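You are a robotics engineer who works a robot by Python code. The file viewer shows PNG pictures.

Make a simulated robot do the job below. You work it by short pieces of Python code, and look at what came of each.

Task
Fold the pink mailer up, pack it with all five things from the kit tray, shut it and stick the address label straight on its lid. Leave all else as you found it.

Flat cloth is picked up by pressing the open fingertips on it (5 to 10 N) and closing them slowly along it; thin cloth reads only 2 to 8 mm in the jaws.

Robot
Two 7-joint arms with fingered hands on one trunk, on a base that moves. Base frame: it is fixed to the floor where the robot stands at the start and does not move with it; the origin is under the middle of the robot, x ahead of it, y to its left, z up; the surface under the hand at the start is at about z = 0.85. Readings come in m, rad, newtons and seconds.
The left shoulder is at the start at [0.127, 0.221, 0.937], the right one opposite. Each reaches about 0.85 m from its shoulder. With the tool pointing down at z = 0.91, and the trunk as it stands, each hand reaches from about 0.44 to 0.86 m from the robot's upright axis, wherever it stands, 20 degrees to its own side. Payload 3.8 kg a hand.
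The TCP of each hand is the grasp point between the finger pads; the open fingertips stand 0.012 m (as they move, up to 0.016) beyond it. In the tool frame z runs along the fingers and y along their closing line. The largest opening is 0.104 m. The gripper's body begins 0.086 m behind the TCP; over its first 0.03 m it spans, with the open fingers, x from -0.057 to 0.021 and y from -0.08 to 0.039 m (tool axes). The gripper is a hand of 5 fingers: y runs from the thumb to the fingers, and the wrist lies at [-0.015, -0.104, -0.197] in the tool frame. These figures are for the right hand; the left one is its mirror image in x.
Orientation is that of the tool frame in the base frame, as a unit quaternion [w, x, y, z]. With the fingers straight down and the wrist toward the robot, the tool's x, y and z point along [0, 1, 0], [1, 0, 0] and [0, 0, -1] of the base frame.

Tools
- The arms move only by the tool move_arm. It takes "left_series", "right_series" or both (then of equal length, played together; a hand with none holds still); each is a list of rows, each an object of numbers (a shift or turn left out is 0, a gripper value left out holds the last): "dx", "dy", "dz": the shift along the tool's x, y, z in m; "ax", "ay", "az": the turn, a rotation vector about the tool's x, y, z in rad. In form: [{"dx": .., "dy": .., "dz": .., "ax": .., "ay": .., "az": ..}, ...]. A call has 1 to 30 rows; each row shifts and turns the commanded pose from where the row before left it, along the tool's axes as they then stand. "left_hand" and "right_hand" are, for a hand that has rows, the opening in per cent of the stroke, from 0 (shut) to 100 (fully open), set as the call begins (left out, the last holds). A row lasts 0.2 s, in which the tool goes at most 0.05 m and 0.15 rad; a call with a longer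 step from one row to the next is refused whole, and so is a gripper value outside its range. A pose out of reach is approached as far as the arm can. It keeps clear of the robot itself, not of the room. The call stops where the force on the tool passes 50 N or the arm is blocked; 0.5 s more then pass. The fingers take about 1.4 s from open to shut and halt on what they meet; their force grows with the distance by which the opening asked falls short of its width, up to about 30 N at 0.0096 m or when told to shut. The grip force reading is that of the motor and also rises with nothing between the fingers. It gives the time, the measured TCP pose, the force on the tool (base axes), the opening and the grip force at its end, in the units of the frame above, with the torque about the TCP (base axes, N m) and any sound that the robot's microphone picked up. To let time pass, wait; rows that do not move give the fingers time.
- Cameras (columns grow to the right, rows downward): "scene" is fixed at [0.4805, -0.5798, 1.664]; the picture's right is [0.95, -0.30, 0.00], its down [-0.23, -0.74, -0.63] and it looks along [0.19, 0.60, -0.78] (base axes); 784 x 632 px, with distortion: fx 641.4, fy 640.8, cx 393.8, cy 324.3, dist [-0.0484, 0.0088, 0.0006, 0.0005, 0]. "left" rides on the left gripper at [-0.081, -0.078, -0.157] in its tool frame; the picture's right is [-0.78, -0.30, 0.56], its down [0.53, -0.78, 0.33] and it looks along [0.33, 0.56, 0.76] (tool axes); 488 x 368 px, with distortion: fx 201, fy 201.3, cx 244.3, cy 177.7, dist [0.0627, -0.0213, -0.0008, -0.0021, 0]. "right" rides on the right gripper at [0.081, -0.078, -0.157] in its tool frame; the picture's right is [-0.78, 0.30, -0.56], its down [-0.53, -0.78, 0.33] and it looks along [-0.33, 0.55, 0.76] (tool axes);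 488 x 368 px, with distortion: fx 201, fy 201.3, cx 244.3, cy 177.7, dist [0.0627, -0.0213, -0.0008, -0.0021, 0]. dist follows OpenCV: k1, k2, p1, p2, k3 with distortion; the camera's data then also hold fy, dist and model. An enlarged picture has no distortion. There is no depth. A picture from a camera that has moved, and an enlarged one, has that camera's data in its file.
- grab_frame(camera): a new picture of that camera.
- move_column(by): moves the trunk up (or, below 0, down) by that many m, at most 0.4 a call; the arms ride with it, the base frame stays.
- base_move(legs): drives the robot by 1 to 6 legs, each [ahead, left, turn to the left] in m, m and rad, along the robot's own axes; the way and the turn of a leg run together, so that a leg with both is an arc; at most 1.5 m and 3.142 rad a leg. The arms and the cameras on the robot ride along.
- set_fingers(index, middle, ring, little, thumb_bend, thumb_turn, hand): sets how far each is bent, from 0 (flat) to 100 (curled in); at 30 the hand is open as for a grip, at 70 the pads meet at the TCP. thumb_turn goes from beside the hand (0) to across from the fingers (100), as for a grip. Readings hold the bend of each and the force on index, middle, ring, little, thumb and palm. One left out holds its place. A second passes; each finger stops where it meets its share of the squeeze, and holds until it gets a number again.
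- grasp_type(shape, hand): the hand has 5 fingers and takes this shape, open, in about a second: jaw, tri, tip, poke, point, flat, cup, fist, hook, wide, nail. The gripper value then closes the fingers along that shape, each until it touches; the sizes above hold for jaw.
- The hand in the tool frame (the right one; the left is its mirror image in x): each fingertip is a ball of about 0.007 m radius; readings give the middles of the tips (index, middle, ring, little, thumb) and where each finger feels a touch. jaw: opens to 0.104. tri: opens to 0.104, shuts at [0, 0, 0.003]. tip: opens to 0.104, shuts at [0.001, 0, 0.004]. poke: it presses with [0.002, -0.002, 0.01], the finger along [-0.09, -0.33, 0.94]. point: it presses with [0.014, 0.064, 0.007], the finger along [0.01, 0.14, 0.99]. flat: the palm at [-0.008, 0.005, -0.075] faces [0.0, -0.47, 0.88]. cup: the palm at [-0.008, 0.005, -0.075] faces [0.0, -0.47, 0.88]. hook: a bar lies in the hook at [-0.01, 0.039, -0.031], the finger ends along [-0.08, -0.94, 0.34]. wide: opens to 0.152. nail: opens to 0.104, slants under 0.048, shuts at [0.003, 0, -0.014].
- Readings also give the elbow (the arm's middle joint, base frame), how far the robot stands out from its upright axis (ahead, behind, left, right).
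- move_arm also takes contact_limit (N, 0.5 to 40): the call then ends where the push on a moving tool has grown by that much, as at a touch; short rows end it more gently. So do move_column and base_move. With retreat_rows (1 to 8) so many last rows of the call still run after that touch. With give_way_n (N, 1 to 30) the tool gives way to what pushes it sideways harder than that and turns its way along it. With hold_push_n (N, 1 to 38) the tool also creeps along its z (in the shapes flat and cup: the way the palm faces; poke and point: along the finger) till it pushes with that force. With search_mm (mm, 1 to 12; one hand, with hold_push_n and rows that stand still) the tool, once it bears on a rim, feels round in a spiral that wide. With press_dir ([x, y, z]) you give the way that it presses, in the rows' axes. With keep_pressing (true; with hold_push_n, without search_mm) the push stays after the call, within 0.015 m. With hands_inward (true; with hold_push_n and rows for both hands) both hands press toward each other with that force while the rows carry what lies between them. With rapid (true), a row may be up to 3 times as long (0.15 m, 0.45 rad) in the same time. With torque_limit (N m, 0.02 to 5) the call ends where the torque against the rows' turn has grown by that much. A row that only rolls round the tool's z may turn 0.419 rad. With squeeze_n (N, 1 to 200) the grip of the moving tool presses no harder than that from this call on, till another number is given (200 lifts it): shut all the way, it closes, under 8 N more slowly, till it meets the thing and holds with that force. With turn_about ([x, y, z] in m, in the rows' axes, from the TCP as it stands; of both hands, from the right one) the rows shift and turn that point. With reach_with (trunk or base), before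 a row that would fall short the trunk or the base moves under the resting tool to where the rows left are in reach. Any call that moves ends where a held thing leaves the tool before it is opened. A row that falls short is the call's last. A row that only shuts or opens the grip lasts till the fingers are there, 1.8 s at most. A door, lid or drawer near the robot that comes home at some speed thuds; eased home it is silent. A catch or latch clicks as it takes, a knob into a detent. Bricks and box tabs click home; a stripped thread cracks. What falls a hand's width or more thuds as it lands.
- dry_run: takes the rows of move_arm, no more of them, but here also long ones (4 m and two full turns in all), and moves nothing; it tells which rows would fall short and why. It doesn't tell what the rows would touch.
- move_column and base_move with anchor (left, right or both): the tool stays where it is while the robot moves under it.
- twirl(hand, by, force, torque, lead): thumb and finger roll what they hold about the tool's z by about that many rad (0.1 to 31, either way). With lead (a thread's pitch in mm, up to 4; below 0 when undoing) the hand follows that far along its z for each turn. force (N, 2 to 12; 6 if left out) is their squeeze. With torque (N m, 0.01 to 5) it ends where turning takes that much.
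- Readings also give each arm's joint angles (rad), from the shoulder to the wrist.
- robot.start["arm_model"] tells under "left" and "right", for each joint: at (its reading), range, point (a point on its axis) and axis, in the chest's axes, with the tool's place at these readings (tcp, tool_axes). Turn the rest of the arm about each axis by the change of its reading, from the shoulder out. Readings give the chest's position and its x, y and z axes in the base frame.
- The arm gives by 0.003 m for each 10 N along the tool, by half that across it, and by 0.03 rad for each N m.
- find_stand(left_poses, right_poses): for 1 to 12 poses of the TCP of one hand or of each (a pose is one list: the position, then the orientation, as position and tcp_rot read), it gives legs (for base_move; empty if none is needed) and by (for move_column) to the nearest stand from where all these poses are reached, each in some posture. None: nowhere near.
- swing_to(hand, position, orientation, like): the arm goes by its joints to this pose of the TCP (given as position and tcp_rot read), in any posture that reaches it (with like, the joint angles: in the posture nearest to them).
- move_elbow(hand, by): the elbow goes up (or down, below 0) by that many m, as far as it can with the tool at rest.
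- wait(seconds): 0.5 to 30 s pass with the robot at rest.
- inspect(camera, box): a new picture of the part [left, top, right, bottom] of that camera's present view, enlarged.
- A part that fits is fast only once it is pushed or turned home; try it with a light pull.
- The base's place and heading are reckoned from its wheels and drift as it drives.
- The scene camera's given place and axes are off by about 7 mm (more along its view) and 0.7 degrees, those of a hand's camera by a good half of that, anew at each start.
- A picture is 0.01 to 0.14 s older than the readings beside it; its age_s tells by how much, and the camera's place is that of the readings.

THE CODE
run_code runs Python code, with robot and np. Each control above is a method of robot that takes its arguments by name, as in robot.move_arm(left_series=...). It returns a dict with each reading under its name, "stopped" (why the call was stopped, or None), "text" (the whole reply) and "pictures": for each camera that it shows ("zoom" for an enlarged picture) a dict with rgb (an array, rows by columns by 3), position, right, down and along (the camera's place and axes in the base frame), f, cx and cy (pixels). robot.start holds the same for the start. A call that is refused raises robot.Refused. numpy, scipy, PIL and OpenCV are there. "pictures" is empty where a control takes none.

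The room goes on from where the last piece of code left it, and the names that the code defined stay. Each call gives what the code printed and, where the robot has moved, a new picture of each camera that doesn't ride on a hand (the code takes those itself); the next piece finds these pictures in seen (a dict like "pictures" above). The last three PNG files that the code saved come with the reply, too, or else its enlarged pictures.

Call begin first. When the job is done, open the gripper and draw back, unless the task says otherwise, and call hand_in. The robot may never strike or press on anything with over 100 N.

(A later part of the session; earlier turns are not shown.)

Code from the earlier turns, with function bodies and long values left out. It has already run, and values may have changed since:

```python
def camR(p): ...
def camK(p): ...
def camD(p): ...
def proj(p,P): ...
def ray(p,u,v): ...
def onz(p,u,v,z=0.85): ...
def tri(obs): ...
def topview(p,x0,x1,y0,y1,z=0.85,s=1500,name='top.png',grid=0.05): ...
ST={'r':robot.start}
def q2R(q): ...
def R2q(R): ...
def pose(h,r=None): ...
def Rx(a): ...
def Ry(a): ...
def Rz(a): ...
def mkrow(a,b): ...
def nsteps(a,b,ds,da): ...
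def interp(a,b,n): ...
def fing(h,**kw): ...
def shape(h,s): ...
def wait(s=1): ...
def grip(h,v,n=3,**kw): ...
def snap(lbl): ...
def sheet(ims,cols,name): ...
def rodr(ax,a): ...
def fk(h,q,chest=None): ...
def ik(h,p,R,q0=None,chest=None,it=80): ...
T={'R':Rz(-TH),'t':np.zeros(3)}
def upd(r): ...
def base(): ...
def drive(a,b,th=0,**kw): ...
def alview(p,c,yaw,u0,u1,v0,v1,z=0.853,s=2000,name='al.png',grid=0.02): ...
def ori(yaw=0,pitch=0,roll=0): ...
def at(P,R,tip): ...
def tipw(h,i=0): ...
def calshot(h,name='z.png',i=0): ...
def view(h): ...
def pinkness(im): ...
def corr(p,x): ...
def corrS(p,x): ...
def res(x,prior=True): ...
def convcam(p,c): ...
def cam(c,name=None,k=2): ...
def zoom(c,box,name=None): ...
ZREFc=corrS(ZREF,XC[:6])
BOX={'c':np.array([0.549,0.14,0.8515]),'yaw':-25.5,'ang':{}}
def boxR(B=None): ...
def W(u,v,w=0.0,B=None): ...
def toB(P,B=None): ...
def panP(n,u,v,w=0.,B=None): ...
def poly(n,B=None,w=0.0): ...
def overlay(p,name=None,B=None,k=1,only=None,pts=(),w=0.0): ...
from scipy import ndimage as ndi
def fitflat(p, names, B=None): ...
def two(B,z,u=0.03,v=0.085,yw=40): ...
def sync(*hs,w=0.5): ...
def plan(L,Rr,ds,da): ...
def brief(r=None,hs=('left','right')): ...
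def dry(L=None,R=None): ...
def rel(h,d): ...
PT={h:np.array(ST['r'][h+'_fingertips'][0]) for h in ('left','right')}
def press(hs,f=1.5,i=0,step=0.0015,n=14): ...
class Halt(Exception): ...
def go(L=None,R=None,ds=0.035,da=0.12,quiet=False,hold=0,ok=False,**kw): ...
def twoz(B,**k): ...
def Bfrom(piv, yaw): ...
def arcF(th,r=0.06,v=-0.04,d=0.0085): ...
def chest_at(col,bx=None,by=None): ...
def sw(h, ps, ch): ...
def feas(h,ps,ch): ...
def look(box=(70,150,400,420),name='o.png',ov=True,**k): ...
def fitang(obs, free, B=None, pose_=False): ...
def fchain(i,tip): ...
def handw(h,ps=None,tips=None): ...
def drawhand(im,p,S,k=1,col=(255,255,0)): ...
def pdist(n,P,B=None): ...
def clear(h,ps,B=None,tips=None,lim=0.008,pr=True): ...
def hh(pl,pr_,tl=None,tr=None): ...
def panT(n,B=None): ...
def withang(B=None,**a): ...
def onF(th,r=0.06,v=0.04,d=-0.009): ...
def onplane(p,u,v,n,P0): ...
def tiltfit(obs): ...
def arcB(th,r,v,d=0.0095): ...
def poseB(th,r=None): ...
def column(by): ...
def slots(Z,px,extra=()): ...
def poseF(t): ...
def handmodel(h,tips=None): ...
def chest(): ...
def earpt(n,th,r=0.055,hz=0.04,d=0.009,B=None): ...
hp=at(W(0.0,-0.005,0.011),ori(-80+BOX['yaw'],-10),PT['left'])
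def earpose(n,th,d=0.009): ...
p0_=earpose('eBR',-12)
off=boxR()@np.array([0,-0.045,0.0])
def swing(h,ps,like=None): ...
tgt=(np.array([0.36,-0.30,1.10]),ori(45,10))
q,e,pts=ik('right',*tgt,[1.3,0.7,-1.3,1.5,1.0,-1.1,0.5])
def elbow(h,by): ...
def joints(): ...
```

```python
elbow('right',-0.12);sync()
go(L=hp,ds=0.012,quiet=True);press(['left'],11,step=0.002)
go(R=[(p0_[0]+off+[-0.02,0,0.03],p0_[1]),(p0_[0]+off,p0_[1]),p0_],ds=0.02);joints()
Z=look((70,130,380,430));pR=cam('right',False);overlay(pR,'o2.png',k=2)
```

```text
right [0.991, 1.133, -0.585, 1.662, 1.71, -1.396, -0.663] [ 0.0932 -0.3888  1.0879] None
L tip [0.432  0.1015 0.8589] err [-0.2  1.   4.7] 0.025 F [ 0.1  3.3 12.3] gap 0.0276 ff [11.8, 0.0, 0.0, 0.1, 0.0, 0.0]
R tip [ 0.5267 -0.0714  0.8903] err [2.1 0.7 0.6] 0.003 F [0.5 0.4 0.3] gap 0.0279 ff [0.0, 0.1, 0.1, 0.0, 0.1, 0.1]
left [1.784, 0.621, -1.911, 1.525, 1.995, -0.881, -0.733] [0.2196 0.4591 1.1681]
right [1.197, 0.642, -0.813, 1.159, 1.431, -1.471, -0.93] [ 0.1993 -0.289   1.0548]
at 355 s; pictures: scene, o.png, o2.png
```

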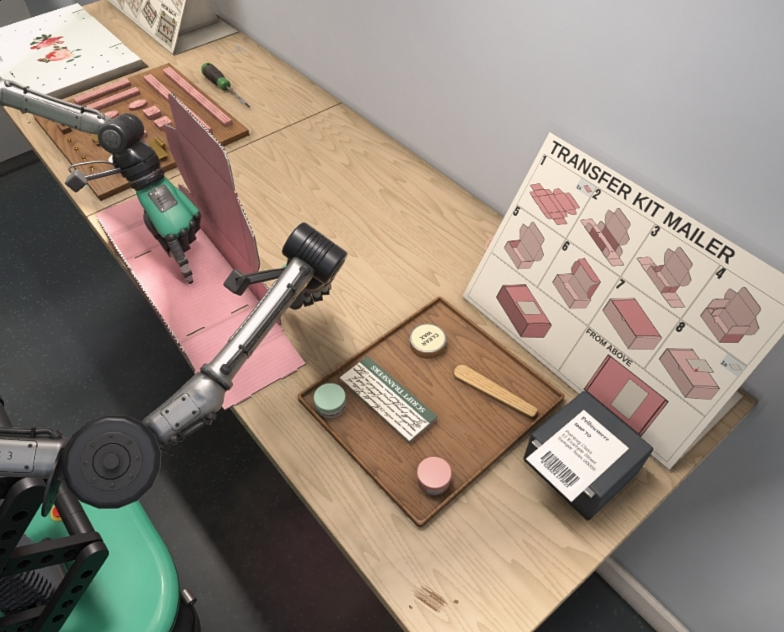

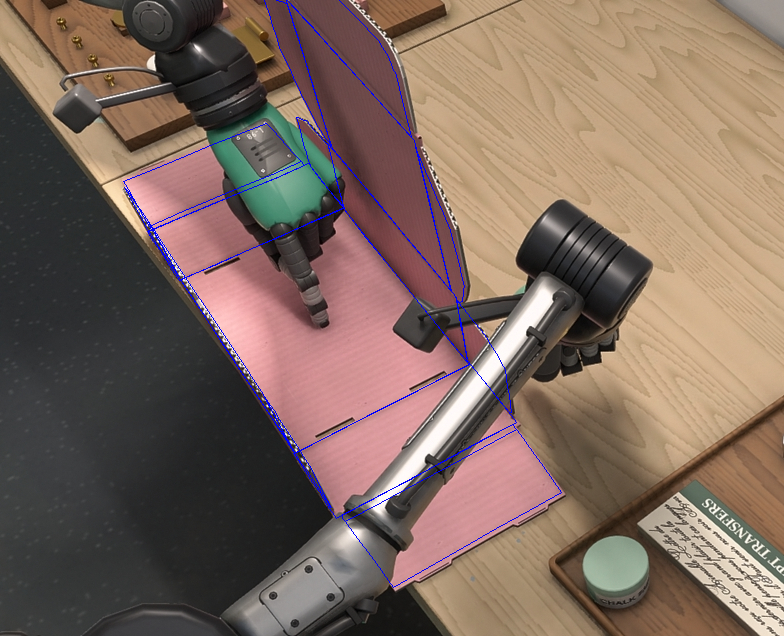

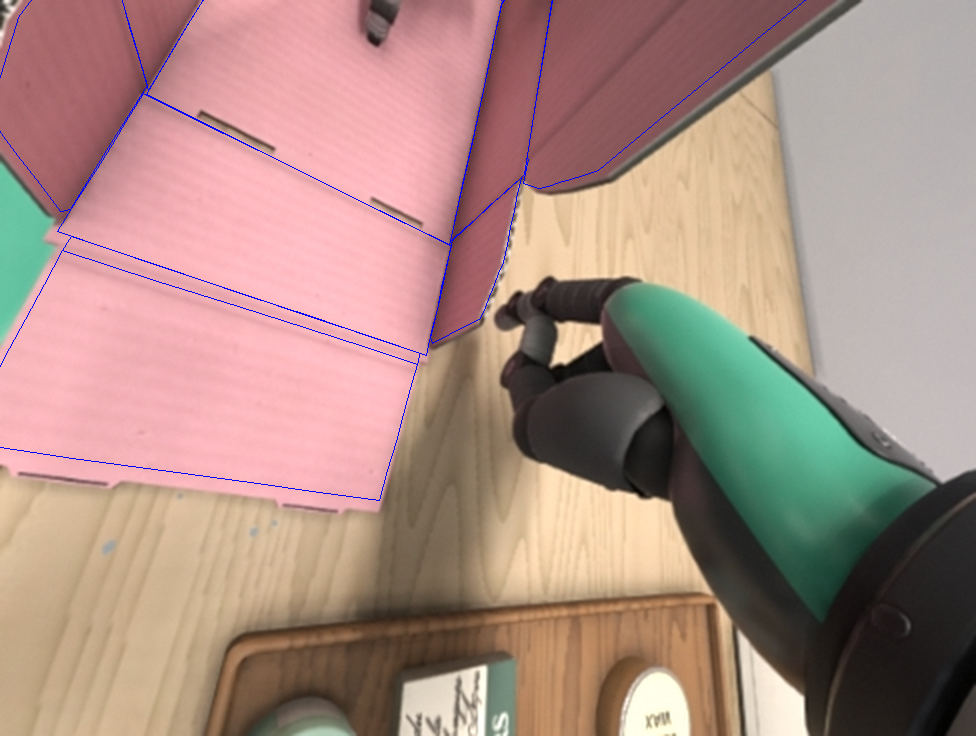

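```python
I=alview(ZREFc,[0.5489,0.1381],-25.68,-0.17,0.39,-0.3,0.3,z=0.853,s=2500,name=None,grid=0)
A=np.asarray(I).astype(float); g=A.sum(-1)
def prof(axis,lo,hi):
    if axis=='u': c=slice(int((0.3-hi)*2500),int((0.3-lo)*2500)); p=g[:,c].mean(1); co=0.39-np.arange(len(p))/2500; pk=pinkness(I)[:,c].mean(1)
    else: c=slice(int((0.39-hi)*2500),int((0.39-lo)*2500)); p=g[c].mean(0); co=0.3-np.arange(len(p))/2500; pk=pinkness(I)[c].mean(0)
    hp_=ndi.gaussian_filter1d(p,2.5)-ndi.gaussian_filter1d(p,14)
    mins=[round(co[i],4) for i in range(5,len(p)-5) if hp_[i]==hp_[i-5:i+6].min() and hp_[i]<-5 and pk[i]>0.55]
    m=pk>0.55; ed=[round(co[i],4) for i in range(1,len(p)) if m[i]!=m[i-1]]
    print(axis,lo,hi,'creases',mins,'edges',ed)
prof('u',0.03,0.07);prof('u',-0.07,-0.03)
prof('v',-0.015,0.015);prof('v',0.035,0.045);prof('v',0.09,0.12);prof('v',-0.12,-0.09);prof('v',0.225,0.26);prof('v',0.31,0.34)
prof('u',0.15,0.16);prof('u',0.21,0.22);prof('u',0.25,0.26);prof('u',-0.22,-0.21);prof('u',0.110,0.113)
```

```text
u 0.03 0.07 creases [np.float64(0.3), np.float64(0.15), np.float64(0.0756), np.float64(-0.0776)] edges [np.float64(0.3692), np.float64(-0.1532)]
u -0.07 -0.03 creases [np.float64(0.3), np.float64(0.1504), np.float64(0.0756), np.float64(-0.0776), np.float64(-0.1356)] edges [np.float64(0.3692), np.float64(-0.1528)]
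v -0.015 0.015 creases [np.float64(0.2556), np.float64(0.248), np.float64(0.2324), np.float64(0.2248), np.float64(0.2028), np.float64(0.196), np.float64(0.1756), np.float64(0.168), np.float64(0.1448), np.float64(0.1372), np.float64(0.1204), np.float64(0.0976), np.float64(0.0824), np.float64(0.0748), np.float64(0.0592), np.float64(0.0516), np.float64(0.0364), np.float64(0.0208), np.float64(0.0136), np.float64(0.0056), np.float64(-0.002), np.float64(-0.01), np.float64(-0.0172), np.float64(-0.0252), np.float64(-0.0324), np.float64(-0.048), np.float64(-0.0552), np.float64(-0.0708), np.float64(-0.0784), np.float64(-0.1012), np.float64(-0.116), np.float64(-0.138), np.float64(-0.1456), np.float64(-0.1612), np.float64(-0.1688), np.float64(-0.176), np.float64(-0.1912), np.float64(-0.1976), np.float64(-0.2192), np.float64(-0.2268), np.float64(-0.272)] edges [np.float64(0.276), np.float64(-0.2724)]
v 0.035 0.045 creases [np.float64(0.2776), np.float64(0.2632), np.float64(0.2484), np.float64(0.24), np.float64(0.2324), np.float64(0.2024), np.float64(0.1956), np.float64(0.1752), np.float64(0.1604), np.float64(0.1532), np.float64(0.1376), np.float64(0.1144), np.float64(0.0824), np.float64(0.0744), np.float64(0.0596), np.float64(0.0436), np.float64(0.0368), np.float64(0.0288), np.float64(0.0136), np.float64(0.0056), np.float64(-0.0092), np.float64(-0.0172), np.float64(-0.0248), np.float64(-0.0328), np.float64(-0.048), np.float64(-0.0556), np.float64(-0.0632), np.float64(-0.0708), np.float64(-0.0784), np.float64(-0.0864), np.float64(-0.1084), np.float64(-0.1532), np.float64(-0.1616), np.float64(-0.1908), np.float64(-0.198), np.float64(-0.2344), np.float64(-0.2748)] edges [np.float64(0.2784), np.float64(-0.1092), np.float64(-0.1112), np.float64(-0.2752)]
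v 0.09 0.12 creases [np.float64(0.172), np.float64(0.1644), np.float64(0.1492), np.float64(0.1176), np.float64(0.098), np.float64(0.0828), np.float64(0.0752), np.float64(0.06), np.float64(0.014), np.float64(0.0064), np.float64(-0.0092), np.float64(-0.0168), np.float64(-0.032), np.float64(-0.0396), np.float64(-0.0476), np.float64(-0.0776), np.float64(-0.0856), np.float64(-0.1124), np.float64(-0.1304), np.float64(-0.138), np.float64(-0.1532), np.float64(-0.1612), np.float64(-0.1864)] edges [np.float64(0.19), np.float64(-0.1868)]
v -0.12 -0.09 creases [np.float64(0.1708), np.float64(0.1628), np.float64(0.148), np.float64(0.1168), np.float64(0.1), np.float64(0.0928), np.float64(0.0772), np.float64(0.0388), np.float64(0.0316), np.float64(0.0236), np.float64(0.0084), np.float64(-0.0456), np.float64(-0.0532), np.float64(-0.0684), np.float64(-0.076), np.float64(-0.0916), np.float64(-0.1128), np.float64(-0.1504), np.float64(-0.1864)] edges [np.float64(0.19), np.float64(-0.1868)]
v 0.225 0.26 creases [np.float64(0.1612), np.float64(0.146), np.float64(0.1384), np.float64(0.1304), np.float64(0.1088), np.float64(0.0844), np.float64(0.0764), np.float64(0.0384), np.float64(-0.0076), np.float64(-0.0152), np.float64(-0.0232), np.float64(-0.0308), np.float64(-0.046), np.float64(-0.0692), np.float64(-0.084), np.float64(-0.1048), np.float64(-0.1216), np.float64(-0.1368), np.float64(-0.1444)] edges [np.float64(0.1756), np.float64(-0.172)]
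v 0.31 0.34 creases [np.float64(0.088), np.float64(0.08), np.float64(0.0724), np.float64(0.0652), np.float64(0.0576), np.float64(0.05), np.float64(0.0424), np.float64(0.0344), np.float64(0.0268), np.float64(0.0116), np.float64(-0.004), np.float64(-0.0116), np.float64(-0.0196), np.float64(-0.0268), np.float64(-0.0344), np.float64(-0.0424), np.float64(-0.05), np.float64(-0.058), np.float64(-0.0732), np.float64(-0.0804), np.float64(-0.1016)] edges [np.float64(0.1052), np.float64(-0.102)]
u 0.15 0.16 creases [np.float64(0.078), np.float64(-0.08)] edges [np.float64(0.2776), np.float64(0.1836), np.float64(0.146), np.float64(-0.1484)]
u 0.21 0.22 creases [] edges [np.float64(0.0724), np.float64(-0.0748)]
u 0.25 0.26 creases [] edges [np.float64(0.0704), np.float64(-0.0732)]
u -0.22 -0.21 creases [] edges [np.float64(0.072), np.float64(-0.0744)]
u 0.11 0.113 creases [np.float64(0.152), np.float64(0.0756), np.float64(0.0536), np.float64(0.0492), np.float64(0.04), np.float64(0.0276), np.float64(-0.0272), np.float64(-0.0356), np.float64(-0.044), np.float64(-0.052), np.float64(-0.056), np.float64(-0.0772)] edges [np.float64(0.2932), np.float64(0.1532), np.float64(0.152), np.float64(-0.1528)]
at 355 s; pictures: none, as the robot has not moved
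```

```python
HU,HV=0.0766,0.118; EV=0.115; SV=0.111
PAN={}
PAN['base']=(None,None,None,[(-HU,-HV),(HU,-HV),(HU,HV),(-HU,HV)])
PAN['F']=('base',(-HU,0),(-1,0),[(-HU,-.1165),(-HU,.1165),(-.152,.1165),(-.152,-.1165)])
PAN['B']=('base',(HU,0),(1,0),[(HU,-.1165),(HU,.1165),(.1512,.1165),(.1512,-.1165)])
PAN['lid']=('B',(.1512,0),(1,0),[(.1512,-.1068),(.1512,.1068),(.301,.1068),(.301,-.1068)])
PAN['tuck']=('lid',(.301,0),(1,0),[(.301,-.1036),(.301,.1036),(.352,.1036),(.365,.097),(.370,.085),(.370,-.085),(.365,-.097),(.352,-.1036)])
for n,s in (('L',1),('R',-1)):
    PAN['eF'+n]=('F',(0,s*EV),(0,s),[(-.0795,s*EV),(-.0795,s*.184),(-.0835,s*.1884),(-.134,s*.1884),(-.146,s*.163),(-.1495,s*EV)])
    PAN['eB'+n]=('B',(0,s*EV),(0,s),[(.0795,s*EV),(.0795,s*.184),(.0835,s*.1884),(.134,s*.1884),(.146,s*.163),(.1495,s*EV)])
    PAN['S'+n]=('base',(0,s*HV),(0,s),[(-.078,s*HV),(.078,s*HV),(.078,s*.1935),(-.078,s*.1935)])
    PAN['T'+n]=('S'+n,(0,s*.1935),(0,s),[(-.074,s*.1935),(.074,s*.1935),(.074,s*.200),(-.074,s*.200)])
    PAN['I'+n]=('T'+n,(0,s*.200),(0,s),[(-.074,s*.200),(.074,s*.200),(.0712,s*.274),(-.0712,s*.274)])
    PAN['f'+n]=('lid',(0,s*.1068),(0,s),[(.153,s*.1068),(.159,s*.130),(.179,s*.150),(.216,s*.174),(.271,s*.174),(.295,s*.1068)])
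def slots(Z,px,extra=()):
    uv=[(0.0405,SV),(-0.0405,SV),(0.0405,-SV),(-0.0405,-SV)]
    return fitang([(Z,'base',a,b) for a,b in zip(uv,px) if b is not None]+list(extra),[],pose_=True)
slots(Z,[None,(222,265),(427,381),(335,427)],[(pR,'base',(0.0405,-SV),(397/2,212/2)),(pR,'base',(-0.0405,-SV),(236/2,131/2))])
fitang([(pR,'fR',(.216,-.174),(612/2,180/2))],['fR'])
def earpt(n,th,r=0.055,hz=0.04,d=0.009,B=None):
    su=1 if n[1]=='B' else -1; sv=1 if n[2]=='L' else -1
    return panP(n,su*(HU+hz),sv*(EV+r),-d,withang(B,**{n:th}))
def sweep(h,f,ts,step=6,ds=0.008,show=True):
    for a,b in zip(ts[:-1],ts[1:]):
        n=max(1,int(abs(b-a)/step)); go(**{h[0].upper():[f(x) for x in np.linspace(a,b,n+1)[1:]]},ds=ds,quiet=True,hold=1)
        r=ST['r']; o='left' if h=='right' else 'right'
        if show: print(b,'F',r[h+'_wrist_force'],r[h+'_finger forces'],'| other',r[o+'_wrist_force'])
sweep('right',lambda t:earpose('eBR',t),[-12,20,50,90,132])
overlay(cam('right',False),'o1.png',k=2,B=withang(eBR=130))
sweep('right',lambda t:earpose('eBR',t),[132,70],step=10,ds=0.012)
BOX['ang']['eBR']=88
overlay(cam('right',False),'o2.png',k=2)
```

```text
{} [ 0.4332  0.1046 -2.4731] res [ 0.7  1.3 -0.3  0.1 -1.1  0.7 -0.1 -0.5  1.9 -0. ]
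{'fR': np.float64(7.2)} [] res [-2.7  3.2]
20 F [ 0.2 -1.2  0.6] [0.8, 0.0, 0.0, 0.0, 0.0, 0.0] | other [ 0.4  4.2 11.6]
50 F [ 2.  -1.   1.9] [2.9, 0.0, 0.1, 0.1, 0.0, 0.0] | other [ 0.1  3.6 11.8]
90 F [ 0.3 -0.4  0.9] [0.9, 0.1, 0.0, 0.1, 0.0, 0.0] | other [-0.2  3.4 11.2]
132 F [-0.4 -1.3 -0.2] [1.0, 0.1, 0.0, 0.0, 0.0, 0.0] | other [ 0.1  3.6 11.4]
70 F [-0.1  1.2  0. ] [0.0, 0.0, 0.0, 0.0, 0.0, 0.0] | other [ 0.5  3.  11.5]
at 366 s; pictures: scene, o1.png, o2.png
```

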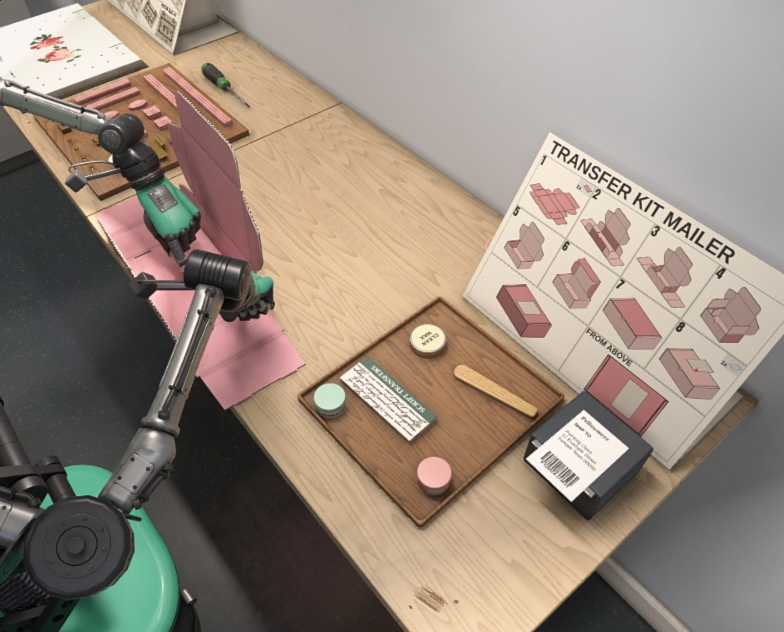

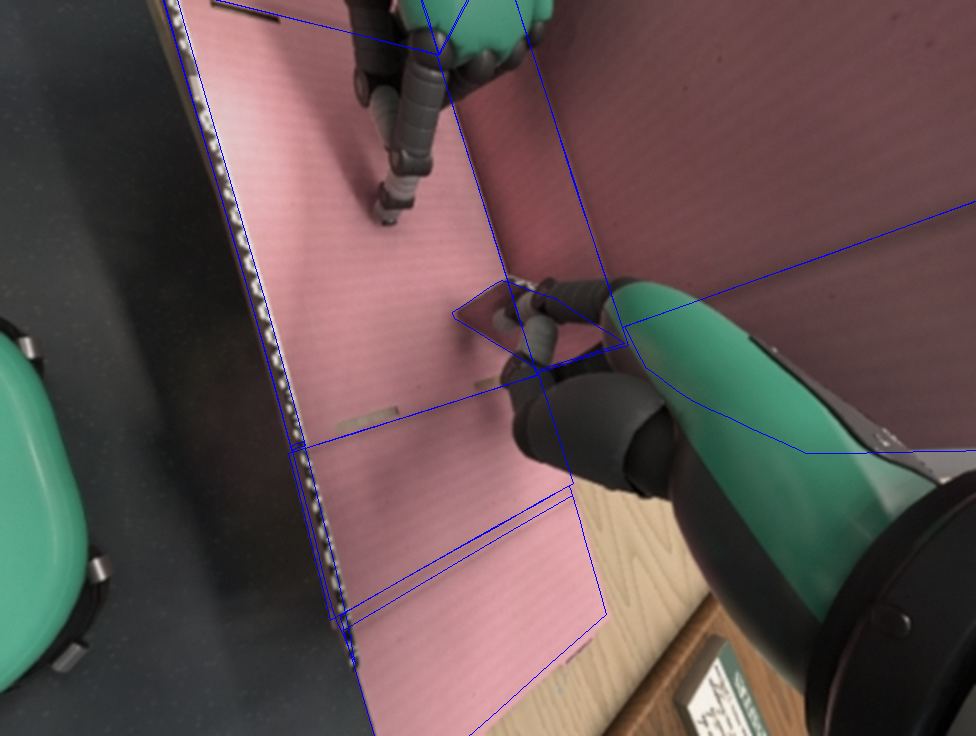

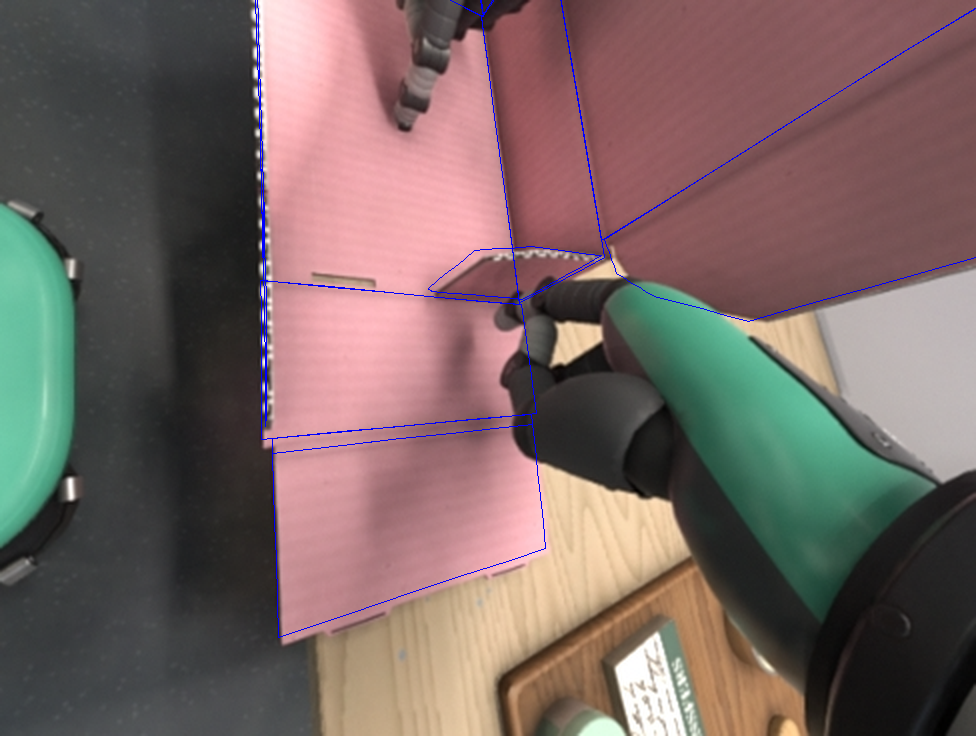

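```python
BOX['ang']['eBR']=85
p1=earpose('eFR',-14)
go(R=[rel('right',[0,-0.03,0.02]),rel('right',[-0.03,-0.05,0.06]),(p1[0]+[0,-0.01,0.06],p1[1]),p1],ds=0.02)
overlay(cam('right',False),'o1.png',k=2)
sweep('right',lambda t:earpose('eFR',t),[-14,20,50,90,133])
sweep('right',lambda t:earpose('eFR',t),[133,65],step=10,ds=0.012)
BOX['ang']['eFR']=87
go(R=rel('right',[0,-0.04,0.03]),quiet=True)
pR=cam('right',False);overlay(pR,'o2.png',k=2);Z=look((70,70,380,430));joints()
```

```text
R tip [ 0.3248 -0.0643  0.8882] err [ 1.7 -0.4 -1.9] 0.006 F [ 0.  -0.5  0.1] gap 0.0275 ff [0.0, 0.0, 0.2, 0.0, 0.0, 0.0]
20 F [-1.3 -1.  -0.3] [0.9, 0.0, 0.1, 0.1, 0.0, 0.1] | other [-0.3  3.5 11.4]
50 F [-1.3 -0.1  0.2] [1.1, 0.1, 0.0, 0.0, 0.0, 0.0] | other [-0.2  2.5 10.8]
90 F [-0.4 -1.8 -0.4] [0.9, 0.0, 0.0, 0.0, 0.0, 0.0] | other [-0.2  3.5 10.7]
133 F [-0.1 -0.6 -0.1] [0.8, 0.1, 0.1, 0.0, 0.0, 0.0] | other [-0.4  2.8 12.1]
65 F [ 0.4 -0.3  0.2] [0.0, 0.1, 0.1, 0.0, 0.0, 0.0] | other [ 0.1  3.8 11.2]
left [1.78, 0.62, -1.913, 1.522, 1.995, -0.88, -0.735] [0.2142 0.458  1.1682]
right [0.792, 1.208, -0.63, 1.976, 1.6, -1.206, -0.482] [ 0.0637 -0.4     1.0806]
at 378 s; pictures: scene, o1.png, o2.png, o.png
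```

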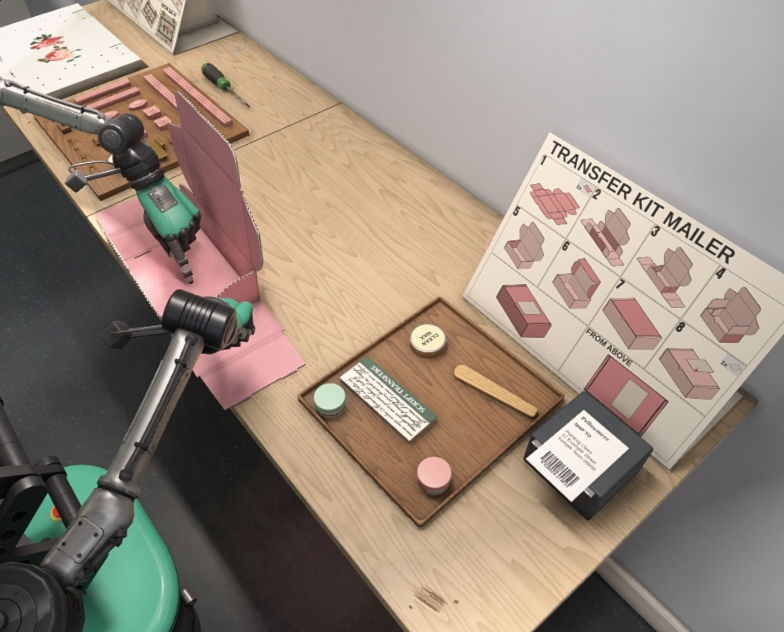

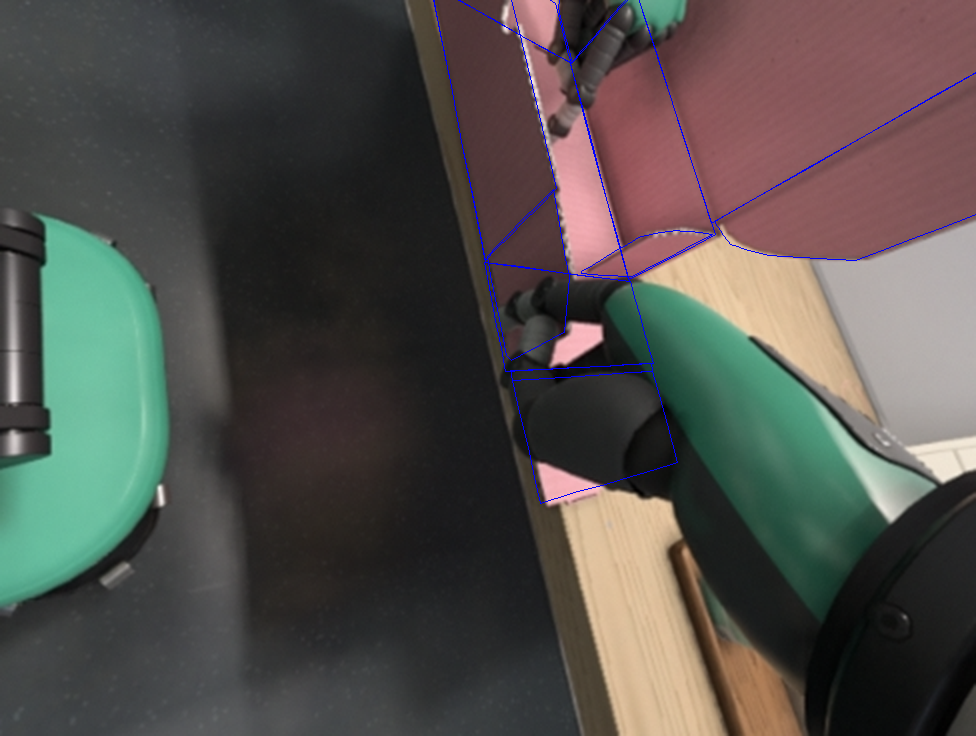

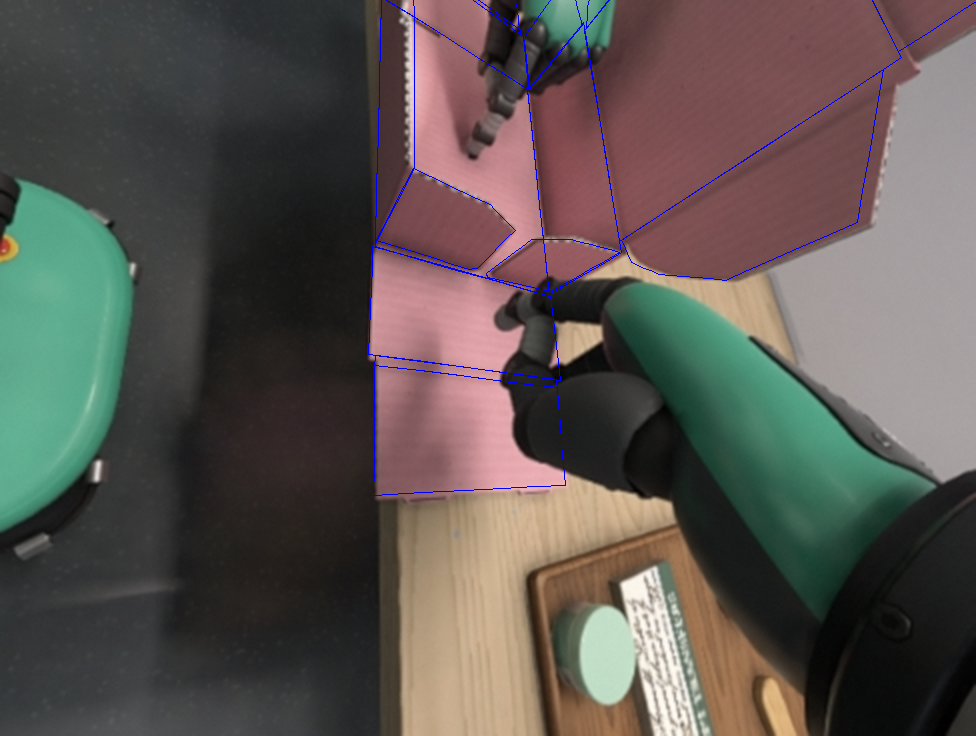

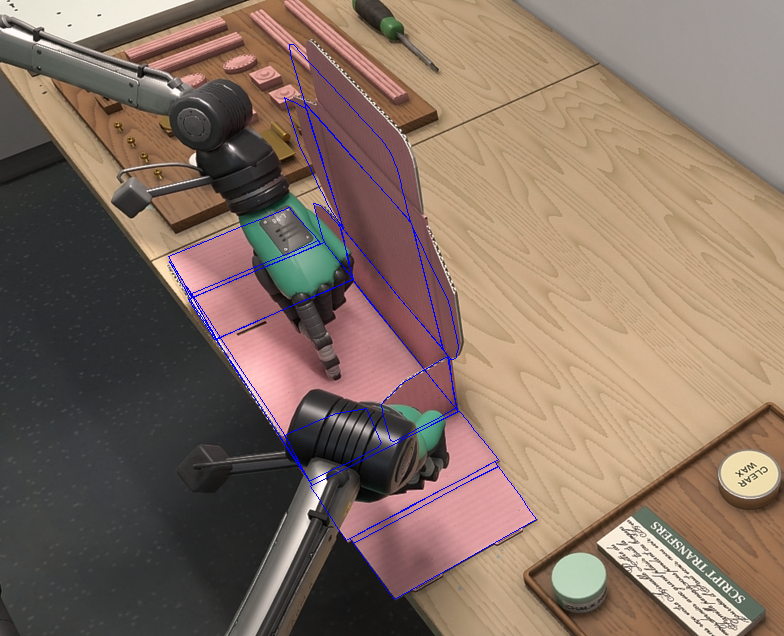

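```python
fitang([(Z,'lid',(0.301,-0.1068),(426,218)),(pR,'lid',(0.301,-0.1068),(917/2,70/2)),(pR,'fR',(.271,-.174),(874/2,224/2)),(pR,'fR',(.216,-.174),(730/2,279/2)),(pR,'B',(.1512,-.1165),(622/2,252/2))],['B','lid','fR'])
fitang([(pR,'F',(-.152,-.1165),(408/2,168/2))],['F'])
for uv in [(.179,-.15),(.216,-.174),(.2,-.163)]: print(toB(panP('fR',*uv,0.0015)))
go(R=rel('right',[0,-0.05,0.05]),quiet=True)
Rh=hp[1]
go(L=at(W(0,0.0,0.016),Rh,PT['left']),ds=0.006,quiet=True)
clear('left',at(W(-0.066,0.0,0.016),Rh,PT['left']),lim=0.01)
Rh2=ori(-92+BOX['yaw'],-10)
clear('left',at(W(-0.066,0.0,0.016),Rh2,PT['left']),lim=0.01)
```

```text
{'B': np.float64(86.9), 'lid': np.float64(-1.9), 'fR': np.float64(8.1)} [] res [ 0.3 -0.5 -4.2  1.6 -4.   1.7  0.2  0.9 -0.3  0.2]
{'F': np.float64(84.9)} [] res [ 0.6 -1.6]
[ 0.0755 -0.1494  0.1028]
[ 0.0754 -0.1731  0.14  ]
[ 0.0755 -0.1622  0.1239]
l ['base:ix3 7', 'F:th2 -5']
l ['base:ix3 7', 'F:ix3 3']
at 380 s; pictures: scene
```

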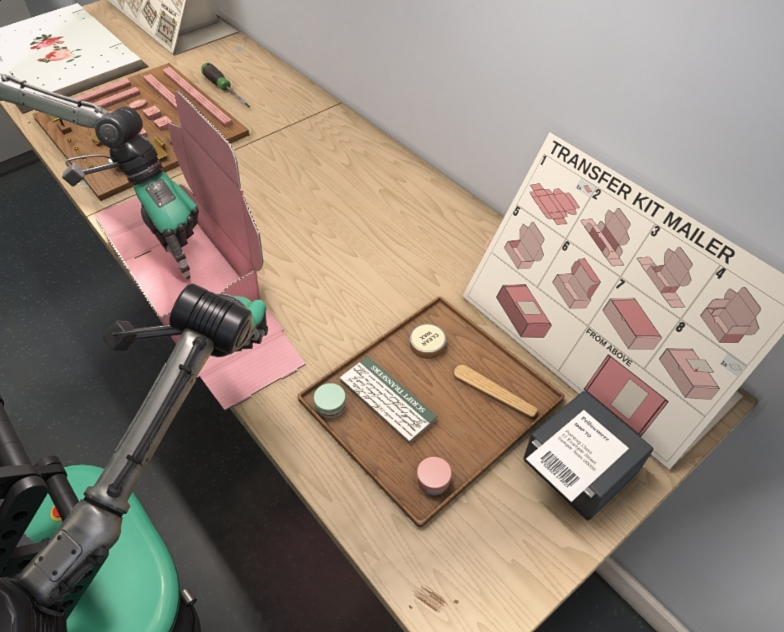

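```python
go(L=[at(W(-0.03,0.0,0.016),Rh,PT['left']),at(W(-0.06,0.0,0.016),Rh2,PT['left'])],ds=0.012,quiet=True)
go(L=at(W(-0.068-0.023,0.0,0.016),Rh2,PT['left']),ds=0.004)
BOX['c']=W(-0.023,0)
go(L=[at(W(-0.04,0.0,0.02),Rh2,PT['left']),at(W(0,-0.03,0.02),Rh,PT['left'])],ds=0.012,quiet=True)
pR=cam('right',False);overlay(pR,'o2.png',k=2);Z=look((70,130,380,430))
```

```text
L tip [0.3417 0.1088 0.8665] err [-0.3  0.2 -0.7] 0.006 F [ 0.8 -0.3  0.9] gap 0.0281 ff [0.4, 0.1, 0.0, 0.0, 0.1, 0.0]
at 386 s; pictures: scene, o2.png, o.png
```

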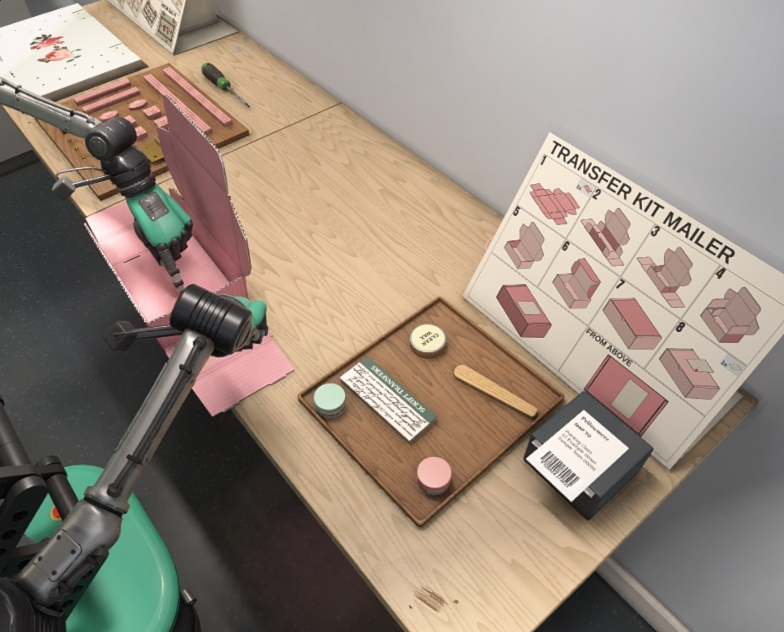

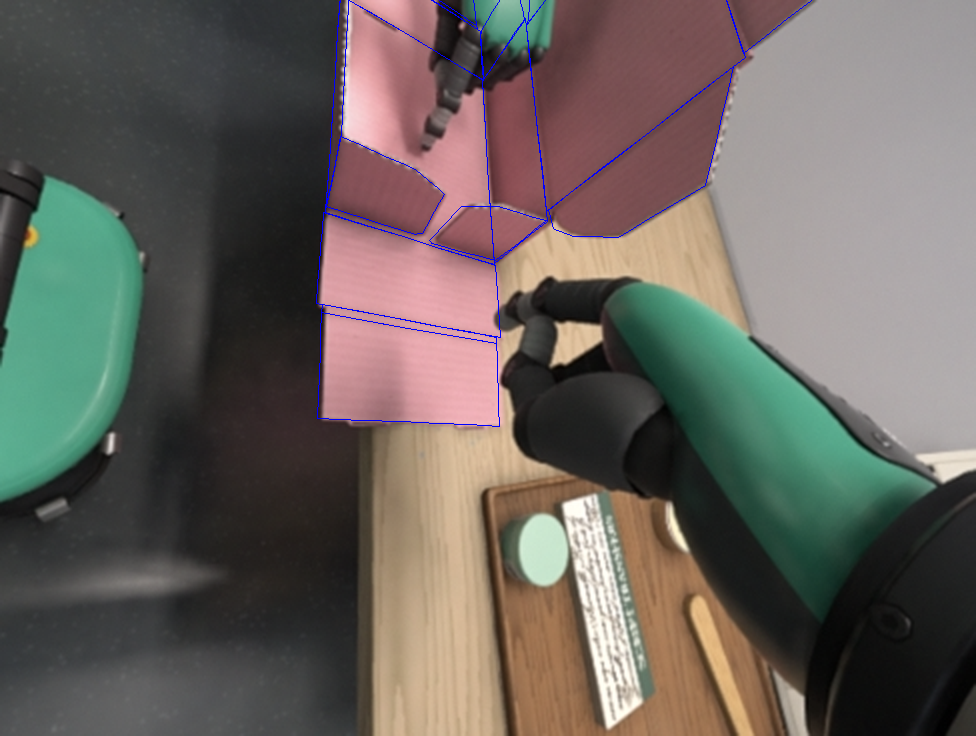

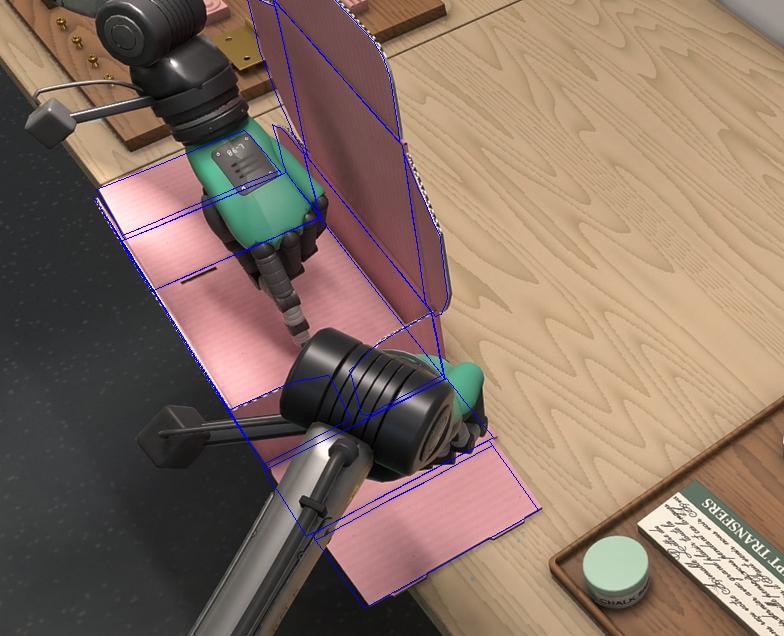

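```python
print(onz(pR,372/2,460/2),onz(pR,374/2,600/2),onz(Z,470,620),onz(Z,60,140))
column(0.07)
fing('right',index=0);sync(w=1.5);print(ST['r']['right_fingertips'])
PX={'right':np.array(ST['r']['right_fingertips'][0])}
def sidept(s,th,u,r=0.065,d=0.009):
    n='SL' if s>0 else 'SR'; return panP(n,u,s*(HV+r),-d,withang(**{n:th}))
def pinpose(s,th):
    h='left' if s>0 else 'right'
    return at(sidept(s,th,np.interp(th,[15,50],[UIN,-0.04])),ori(BOX['yaw']-s*32,np.interp(th,[0,90],[28,20])),PX[h])
UIN=-0.057
for t in (-15,0,15,30,50,70,90): print(t,sidept(-1,t,UIN),sw('right',[pinpose(-1,t)],chest()),end=' ');clear('right',pinpose(-1,t),withang(SR=max(0,t)),lim=0.012)
p1=pinpose(-1,-15)
way=[at([0.34,-0.15,0.95],ori(50,20),PX['right']),at([0.29,-0.13,0.90],p1[1],PX['right']),at([0.29,-0.11,0.826],p1[1],PX['right']),p1]
dry(R=way+[pinpose(-1,t) for t in (30,60,90)])
```

```text
[ 0.3634 -0.1934  0.85  ] [ 0.3654 -0.2762  0.85  ] [ 0.381  -0.2189  0.85  ] [0.351  0.4742 0.85  ]
col None [-0.0907  0.0868  1.2331] [-0.306, 0.15]
[[0.0117, 0.0958, -0.0255], [-0.0109, -0.0068, -0.0572], [-0.0247, -0.01, -0.063], [-0.037, -0.0099, -0.0672], [0.0116, 0.0355, -0.0344]]
-15 [ 0.3456 -0.0703  0.826 ] [0.4021] r []
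0 [ 0.3454 -0.0748  0.8425] [0.3888] r ['SR:ix2 -2', 'TR:ix2 -2', 'IR:ix2 -0']
15 [ 0.3454 -0.0749  0.8596] [0.3698] r ['SR:ix2 0', 'TR:ix2 0', 'IR:ix2 2']
30 [ 0.3455 -0.0706  0.8762] [0.3549] r ['SR:ix3 1', 'TR:ix3 3', 'IR:ix2 4']
50 [ 0.3461 -0.0585  0.8955] [0.3377] r ['SR:ix3 0', 'TR:ix3 5', 'IR:ix2 8']
70 [ 0.3468 -0.0405  0.9095] [0.3195] r ['SR:ix3 0', 'TR:ix3 5', 'IR:ix3 10']
90 [ 0.3478 -0.0188  0.9165] [0.3079] r ['eFR:ix3 1', 'SR:ix3 1', 'TR:ix3 5', 'IR:ix3 11']
every row is in reach
right fingertips at the last pose, as now bent (base frame): [[0.345, 0.118, 0.915], [0.295, 0.02, 0.91], [0.304, 0.007, 0.915], [0.312, -0.002, 0.918], [0.308, 0.072, 0.903]]
at 391 s; pictures: scene
```

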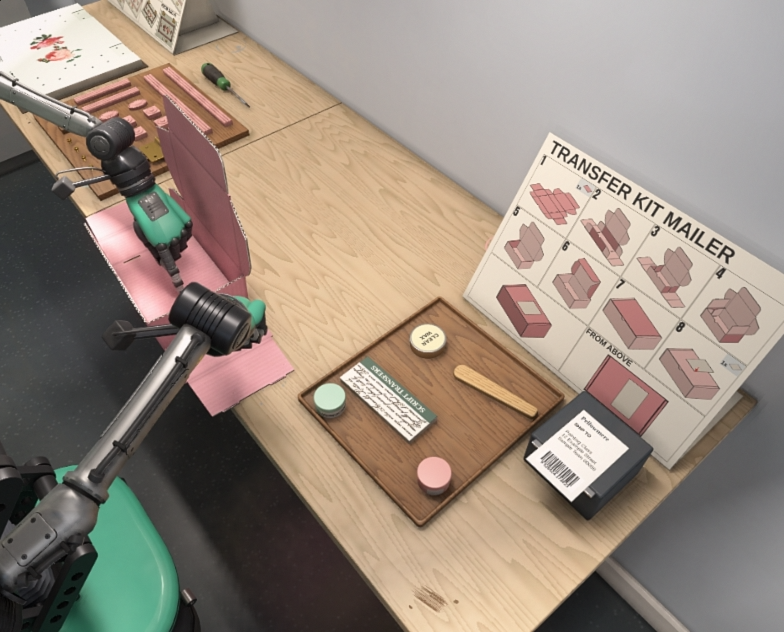

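```python
go(R=way,ds=0.025,hold=1)
go(L=at(W(0,-0.03,0.011),Rh,PT['left']),ds=0.006,quiet=True);press(['left'],12,step=0.002)
sweep('right',lambda t:pinpose(-1,t),[-15,5,25,50])
Z=look((70,130,380,430),B=withang(SR=47));overlay(cam('left',False),'o2.png',k=2,B=withang(SR=47))
```

```text
R tip [ 0.346  -0.0685  0.8266] err [0.2 1.4 1.1] 0.007 F [-0.6  0.   0. ] gap 0.045 ff [0.0, 0.0, 0.0, 0.0, 0.0, 0.0]
L tip [0.4085 0.0738 0.8593] err [ 1.1 -2.1  6.2] 0.034 F [-1.3  4.6 16. ] gap 0.0276 ff [15.5, 0.1, 0.1, 0.1, 0.1, 0.0]
5 F [-0.8 -0.2 -1.7] [1.5, 0.0, 0.0, 0.0, 0.0, 0.0] | other [-1.5  4.8 14.6]
25 F [ 0.1  0.2 -2.8] [2.2, 0.0, 0.1, 0.0, 0.0, 0.1] | other [-1.   4.8 16.4]
50 F [ 1.  -1.2 -1.8] [2.0, 0.1, 0.1, 0.0, 0.0, 0.0] | other [-1.4  5.  15.4]
at 407 s; pictures: scene, o.png, o2.png
```

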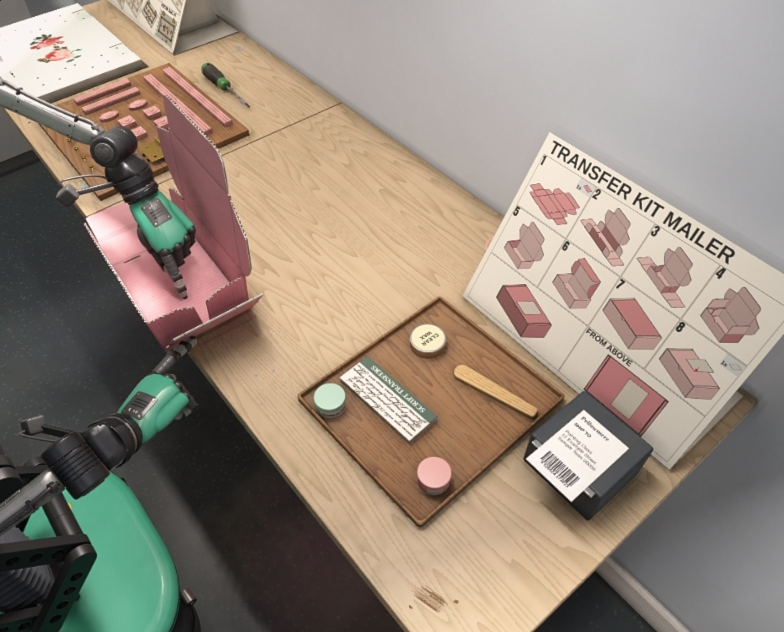

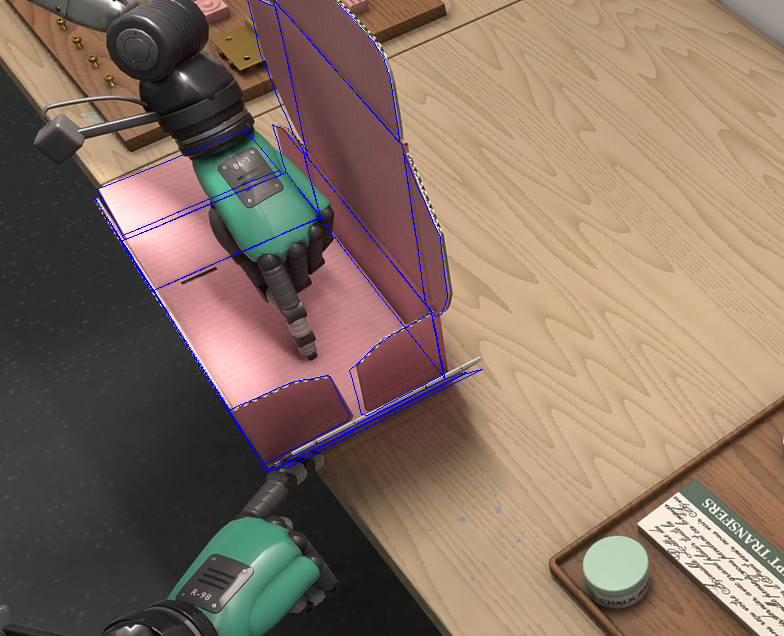

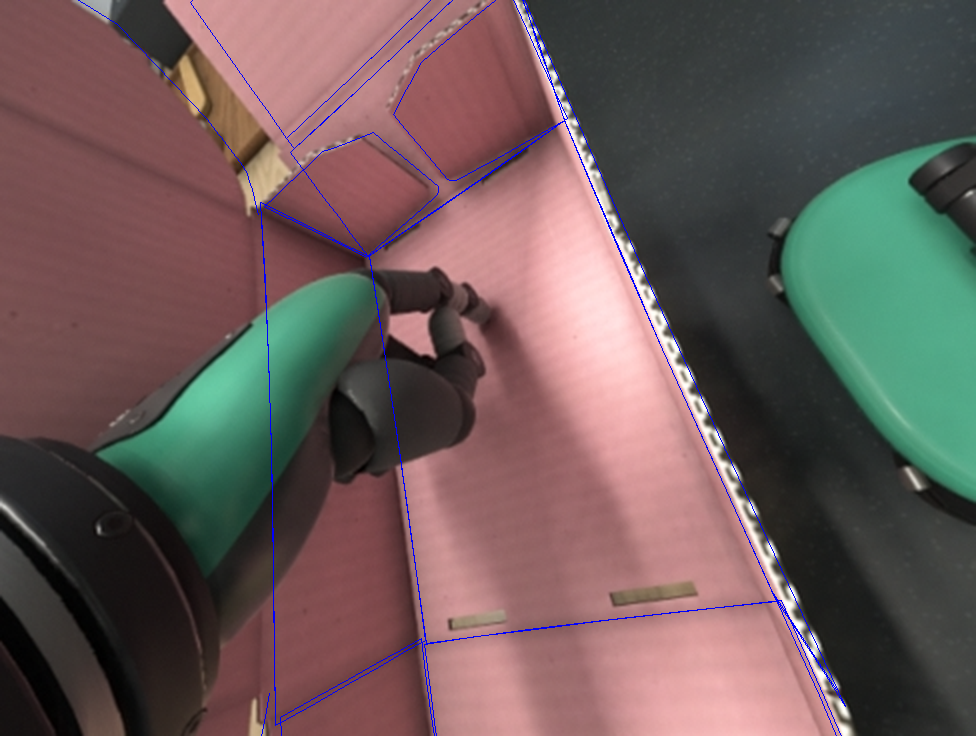

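```python
go(L=rel('left',[0,0,0.0015]),quiet=True)
sweep('right',lambda t:pinpose(-1,t),[50,66])
Z1=zoom('scene',(170,220,300,340),'o1.png')
sweep('right',lambda t:pinpose(-1,t),[66,80,90])
Z=look((120,190,320,380),ov=False);cam('left');
```

```text
66 F [-0.9 -1.4 -0.7] [1.6, 0.0, 0.0, 0.1, 0.0, 0.0] | other [ 0.8  2.6 11.3]
80 F [ 0.4 -0.8  0.1] [1.7, 0.0, 0.0, 0.0, 0.0, 0.0] | other [ 0.   3.3 12.1]
90 F [ 4.5 -1.8  6.9] [8.5, 0.0, 0.1, 0.1, 0.0, 0.0] | other [-0.8  2.9 11.8]
at 412 s; pictures: scene, o1.png, o.png, left.png
```

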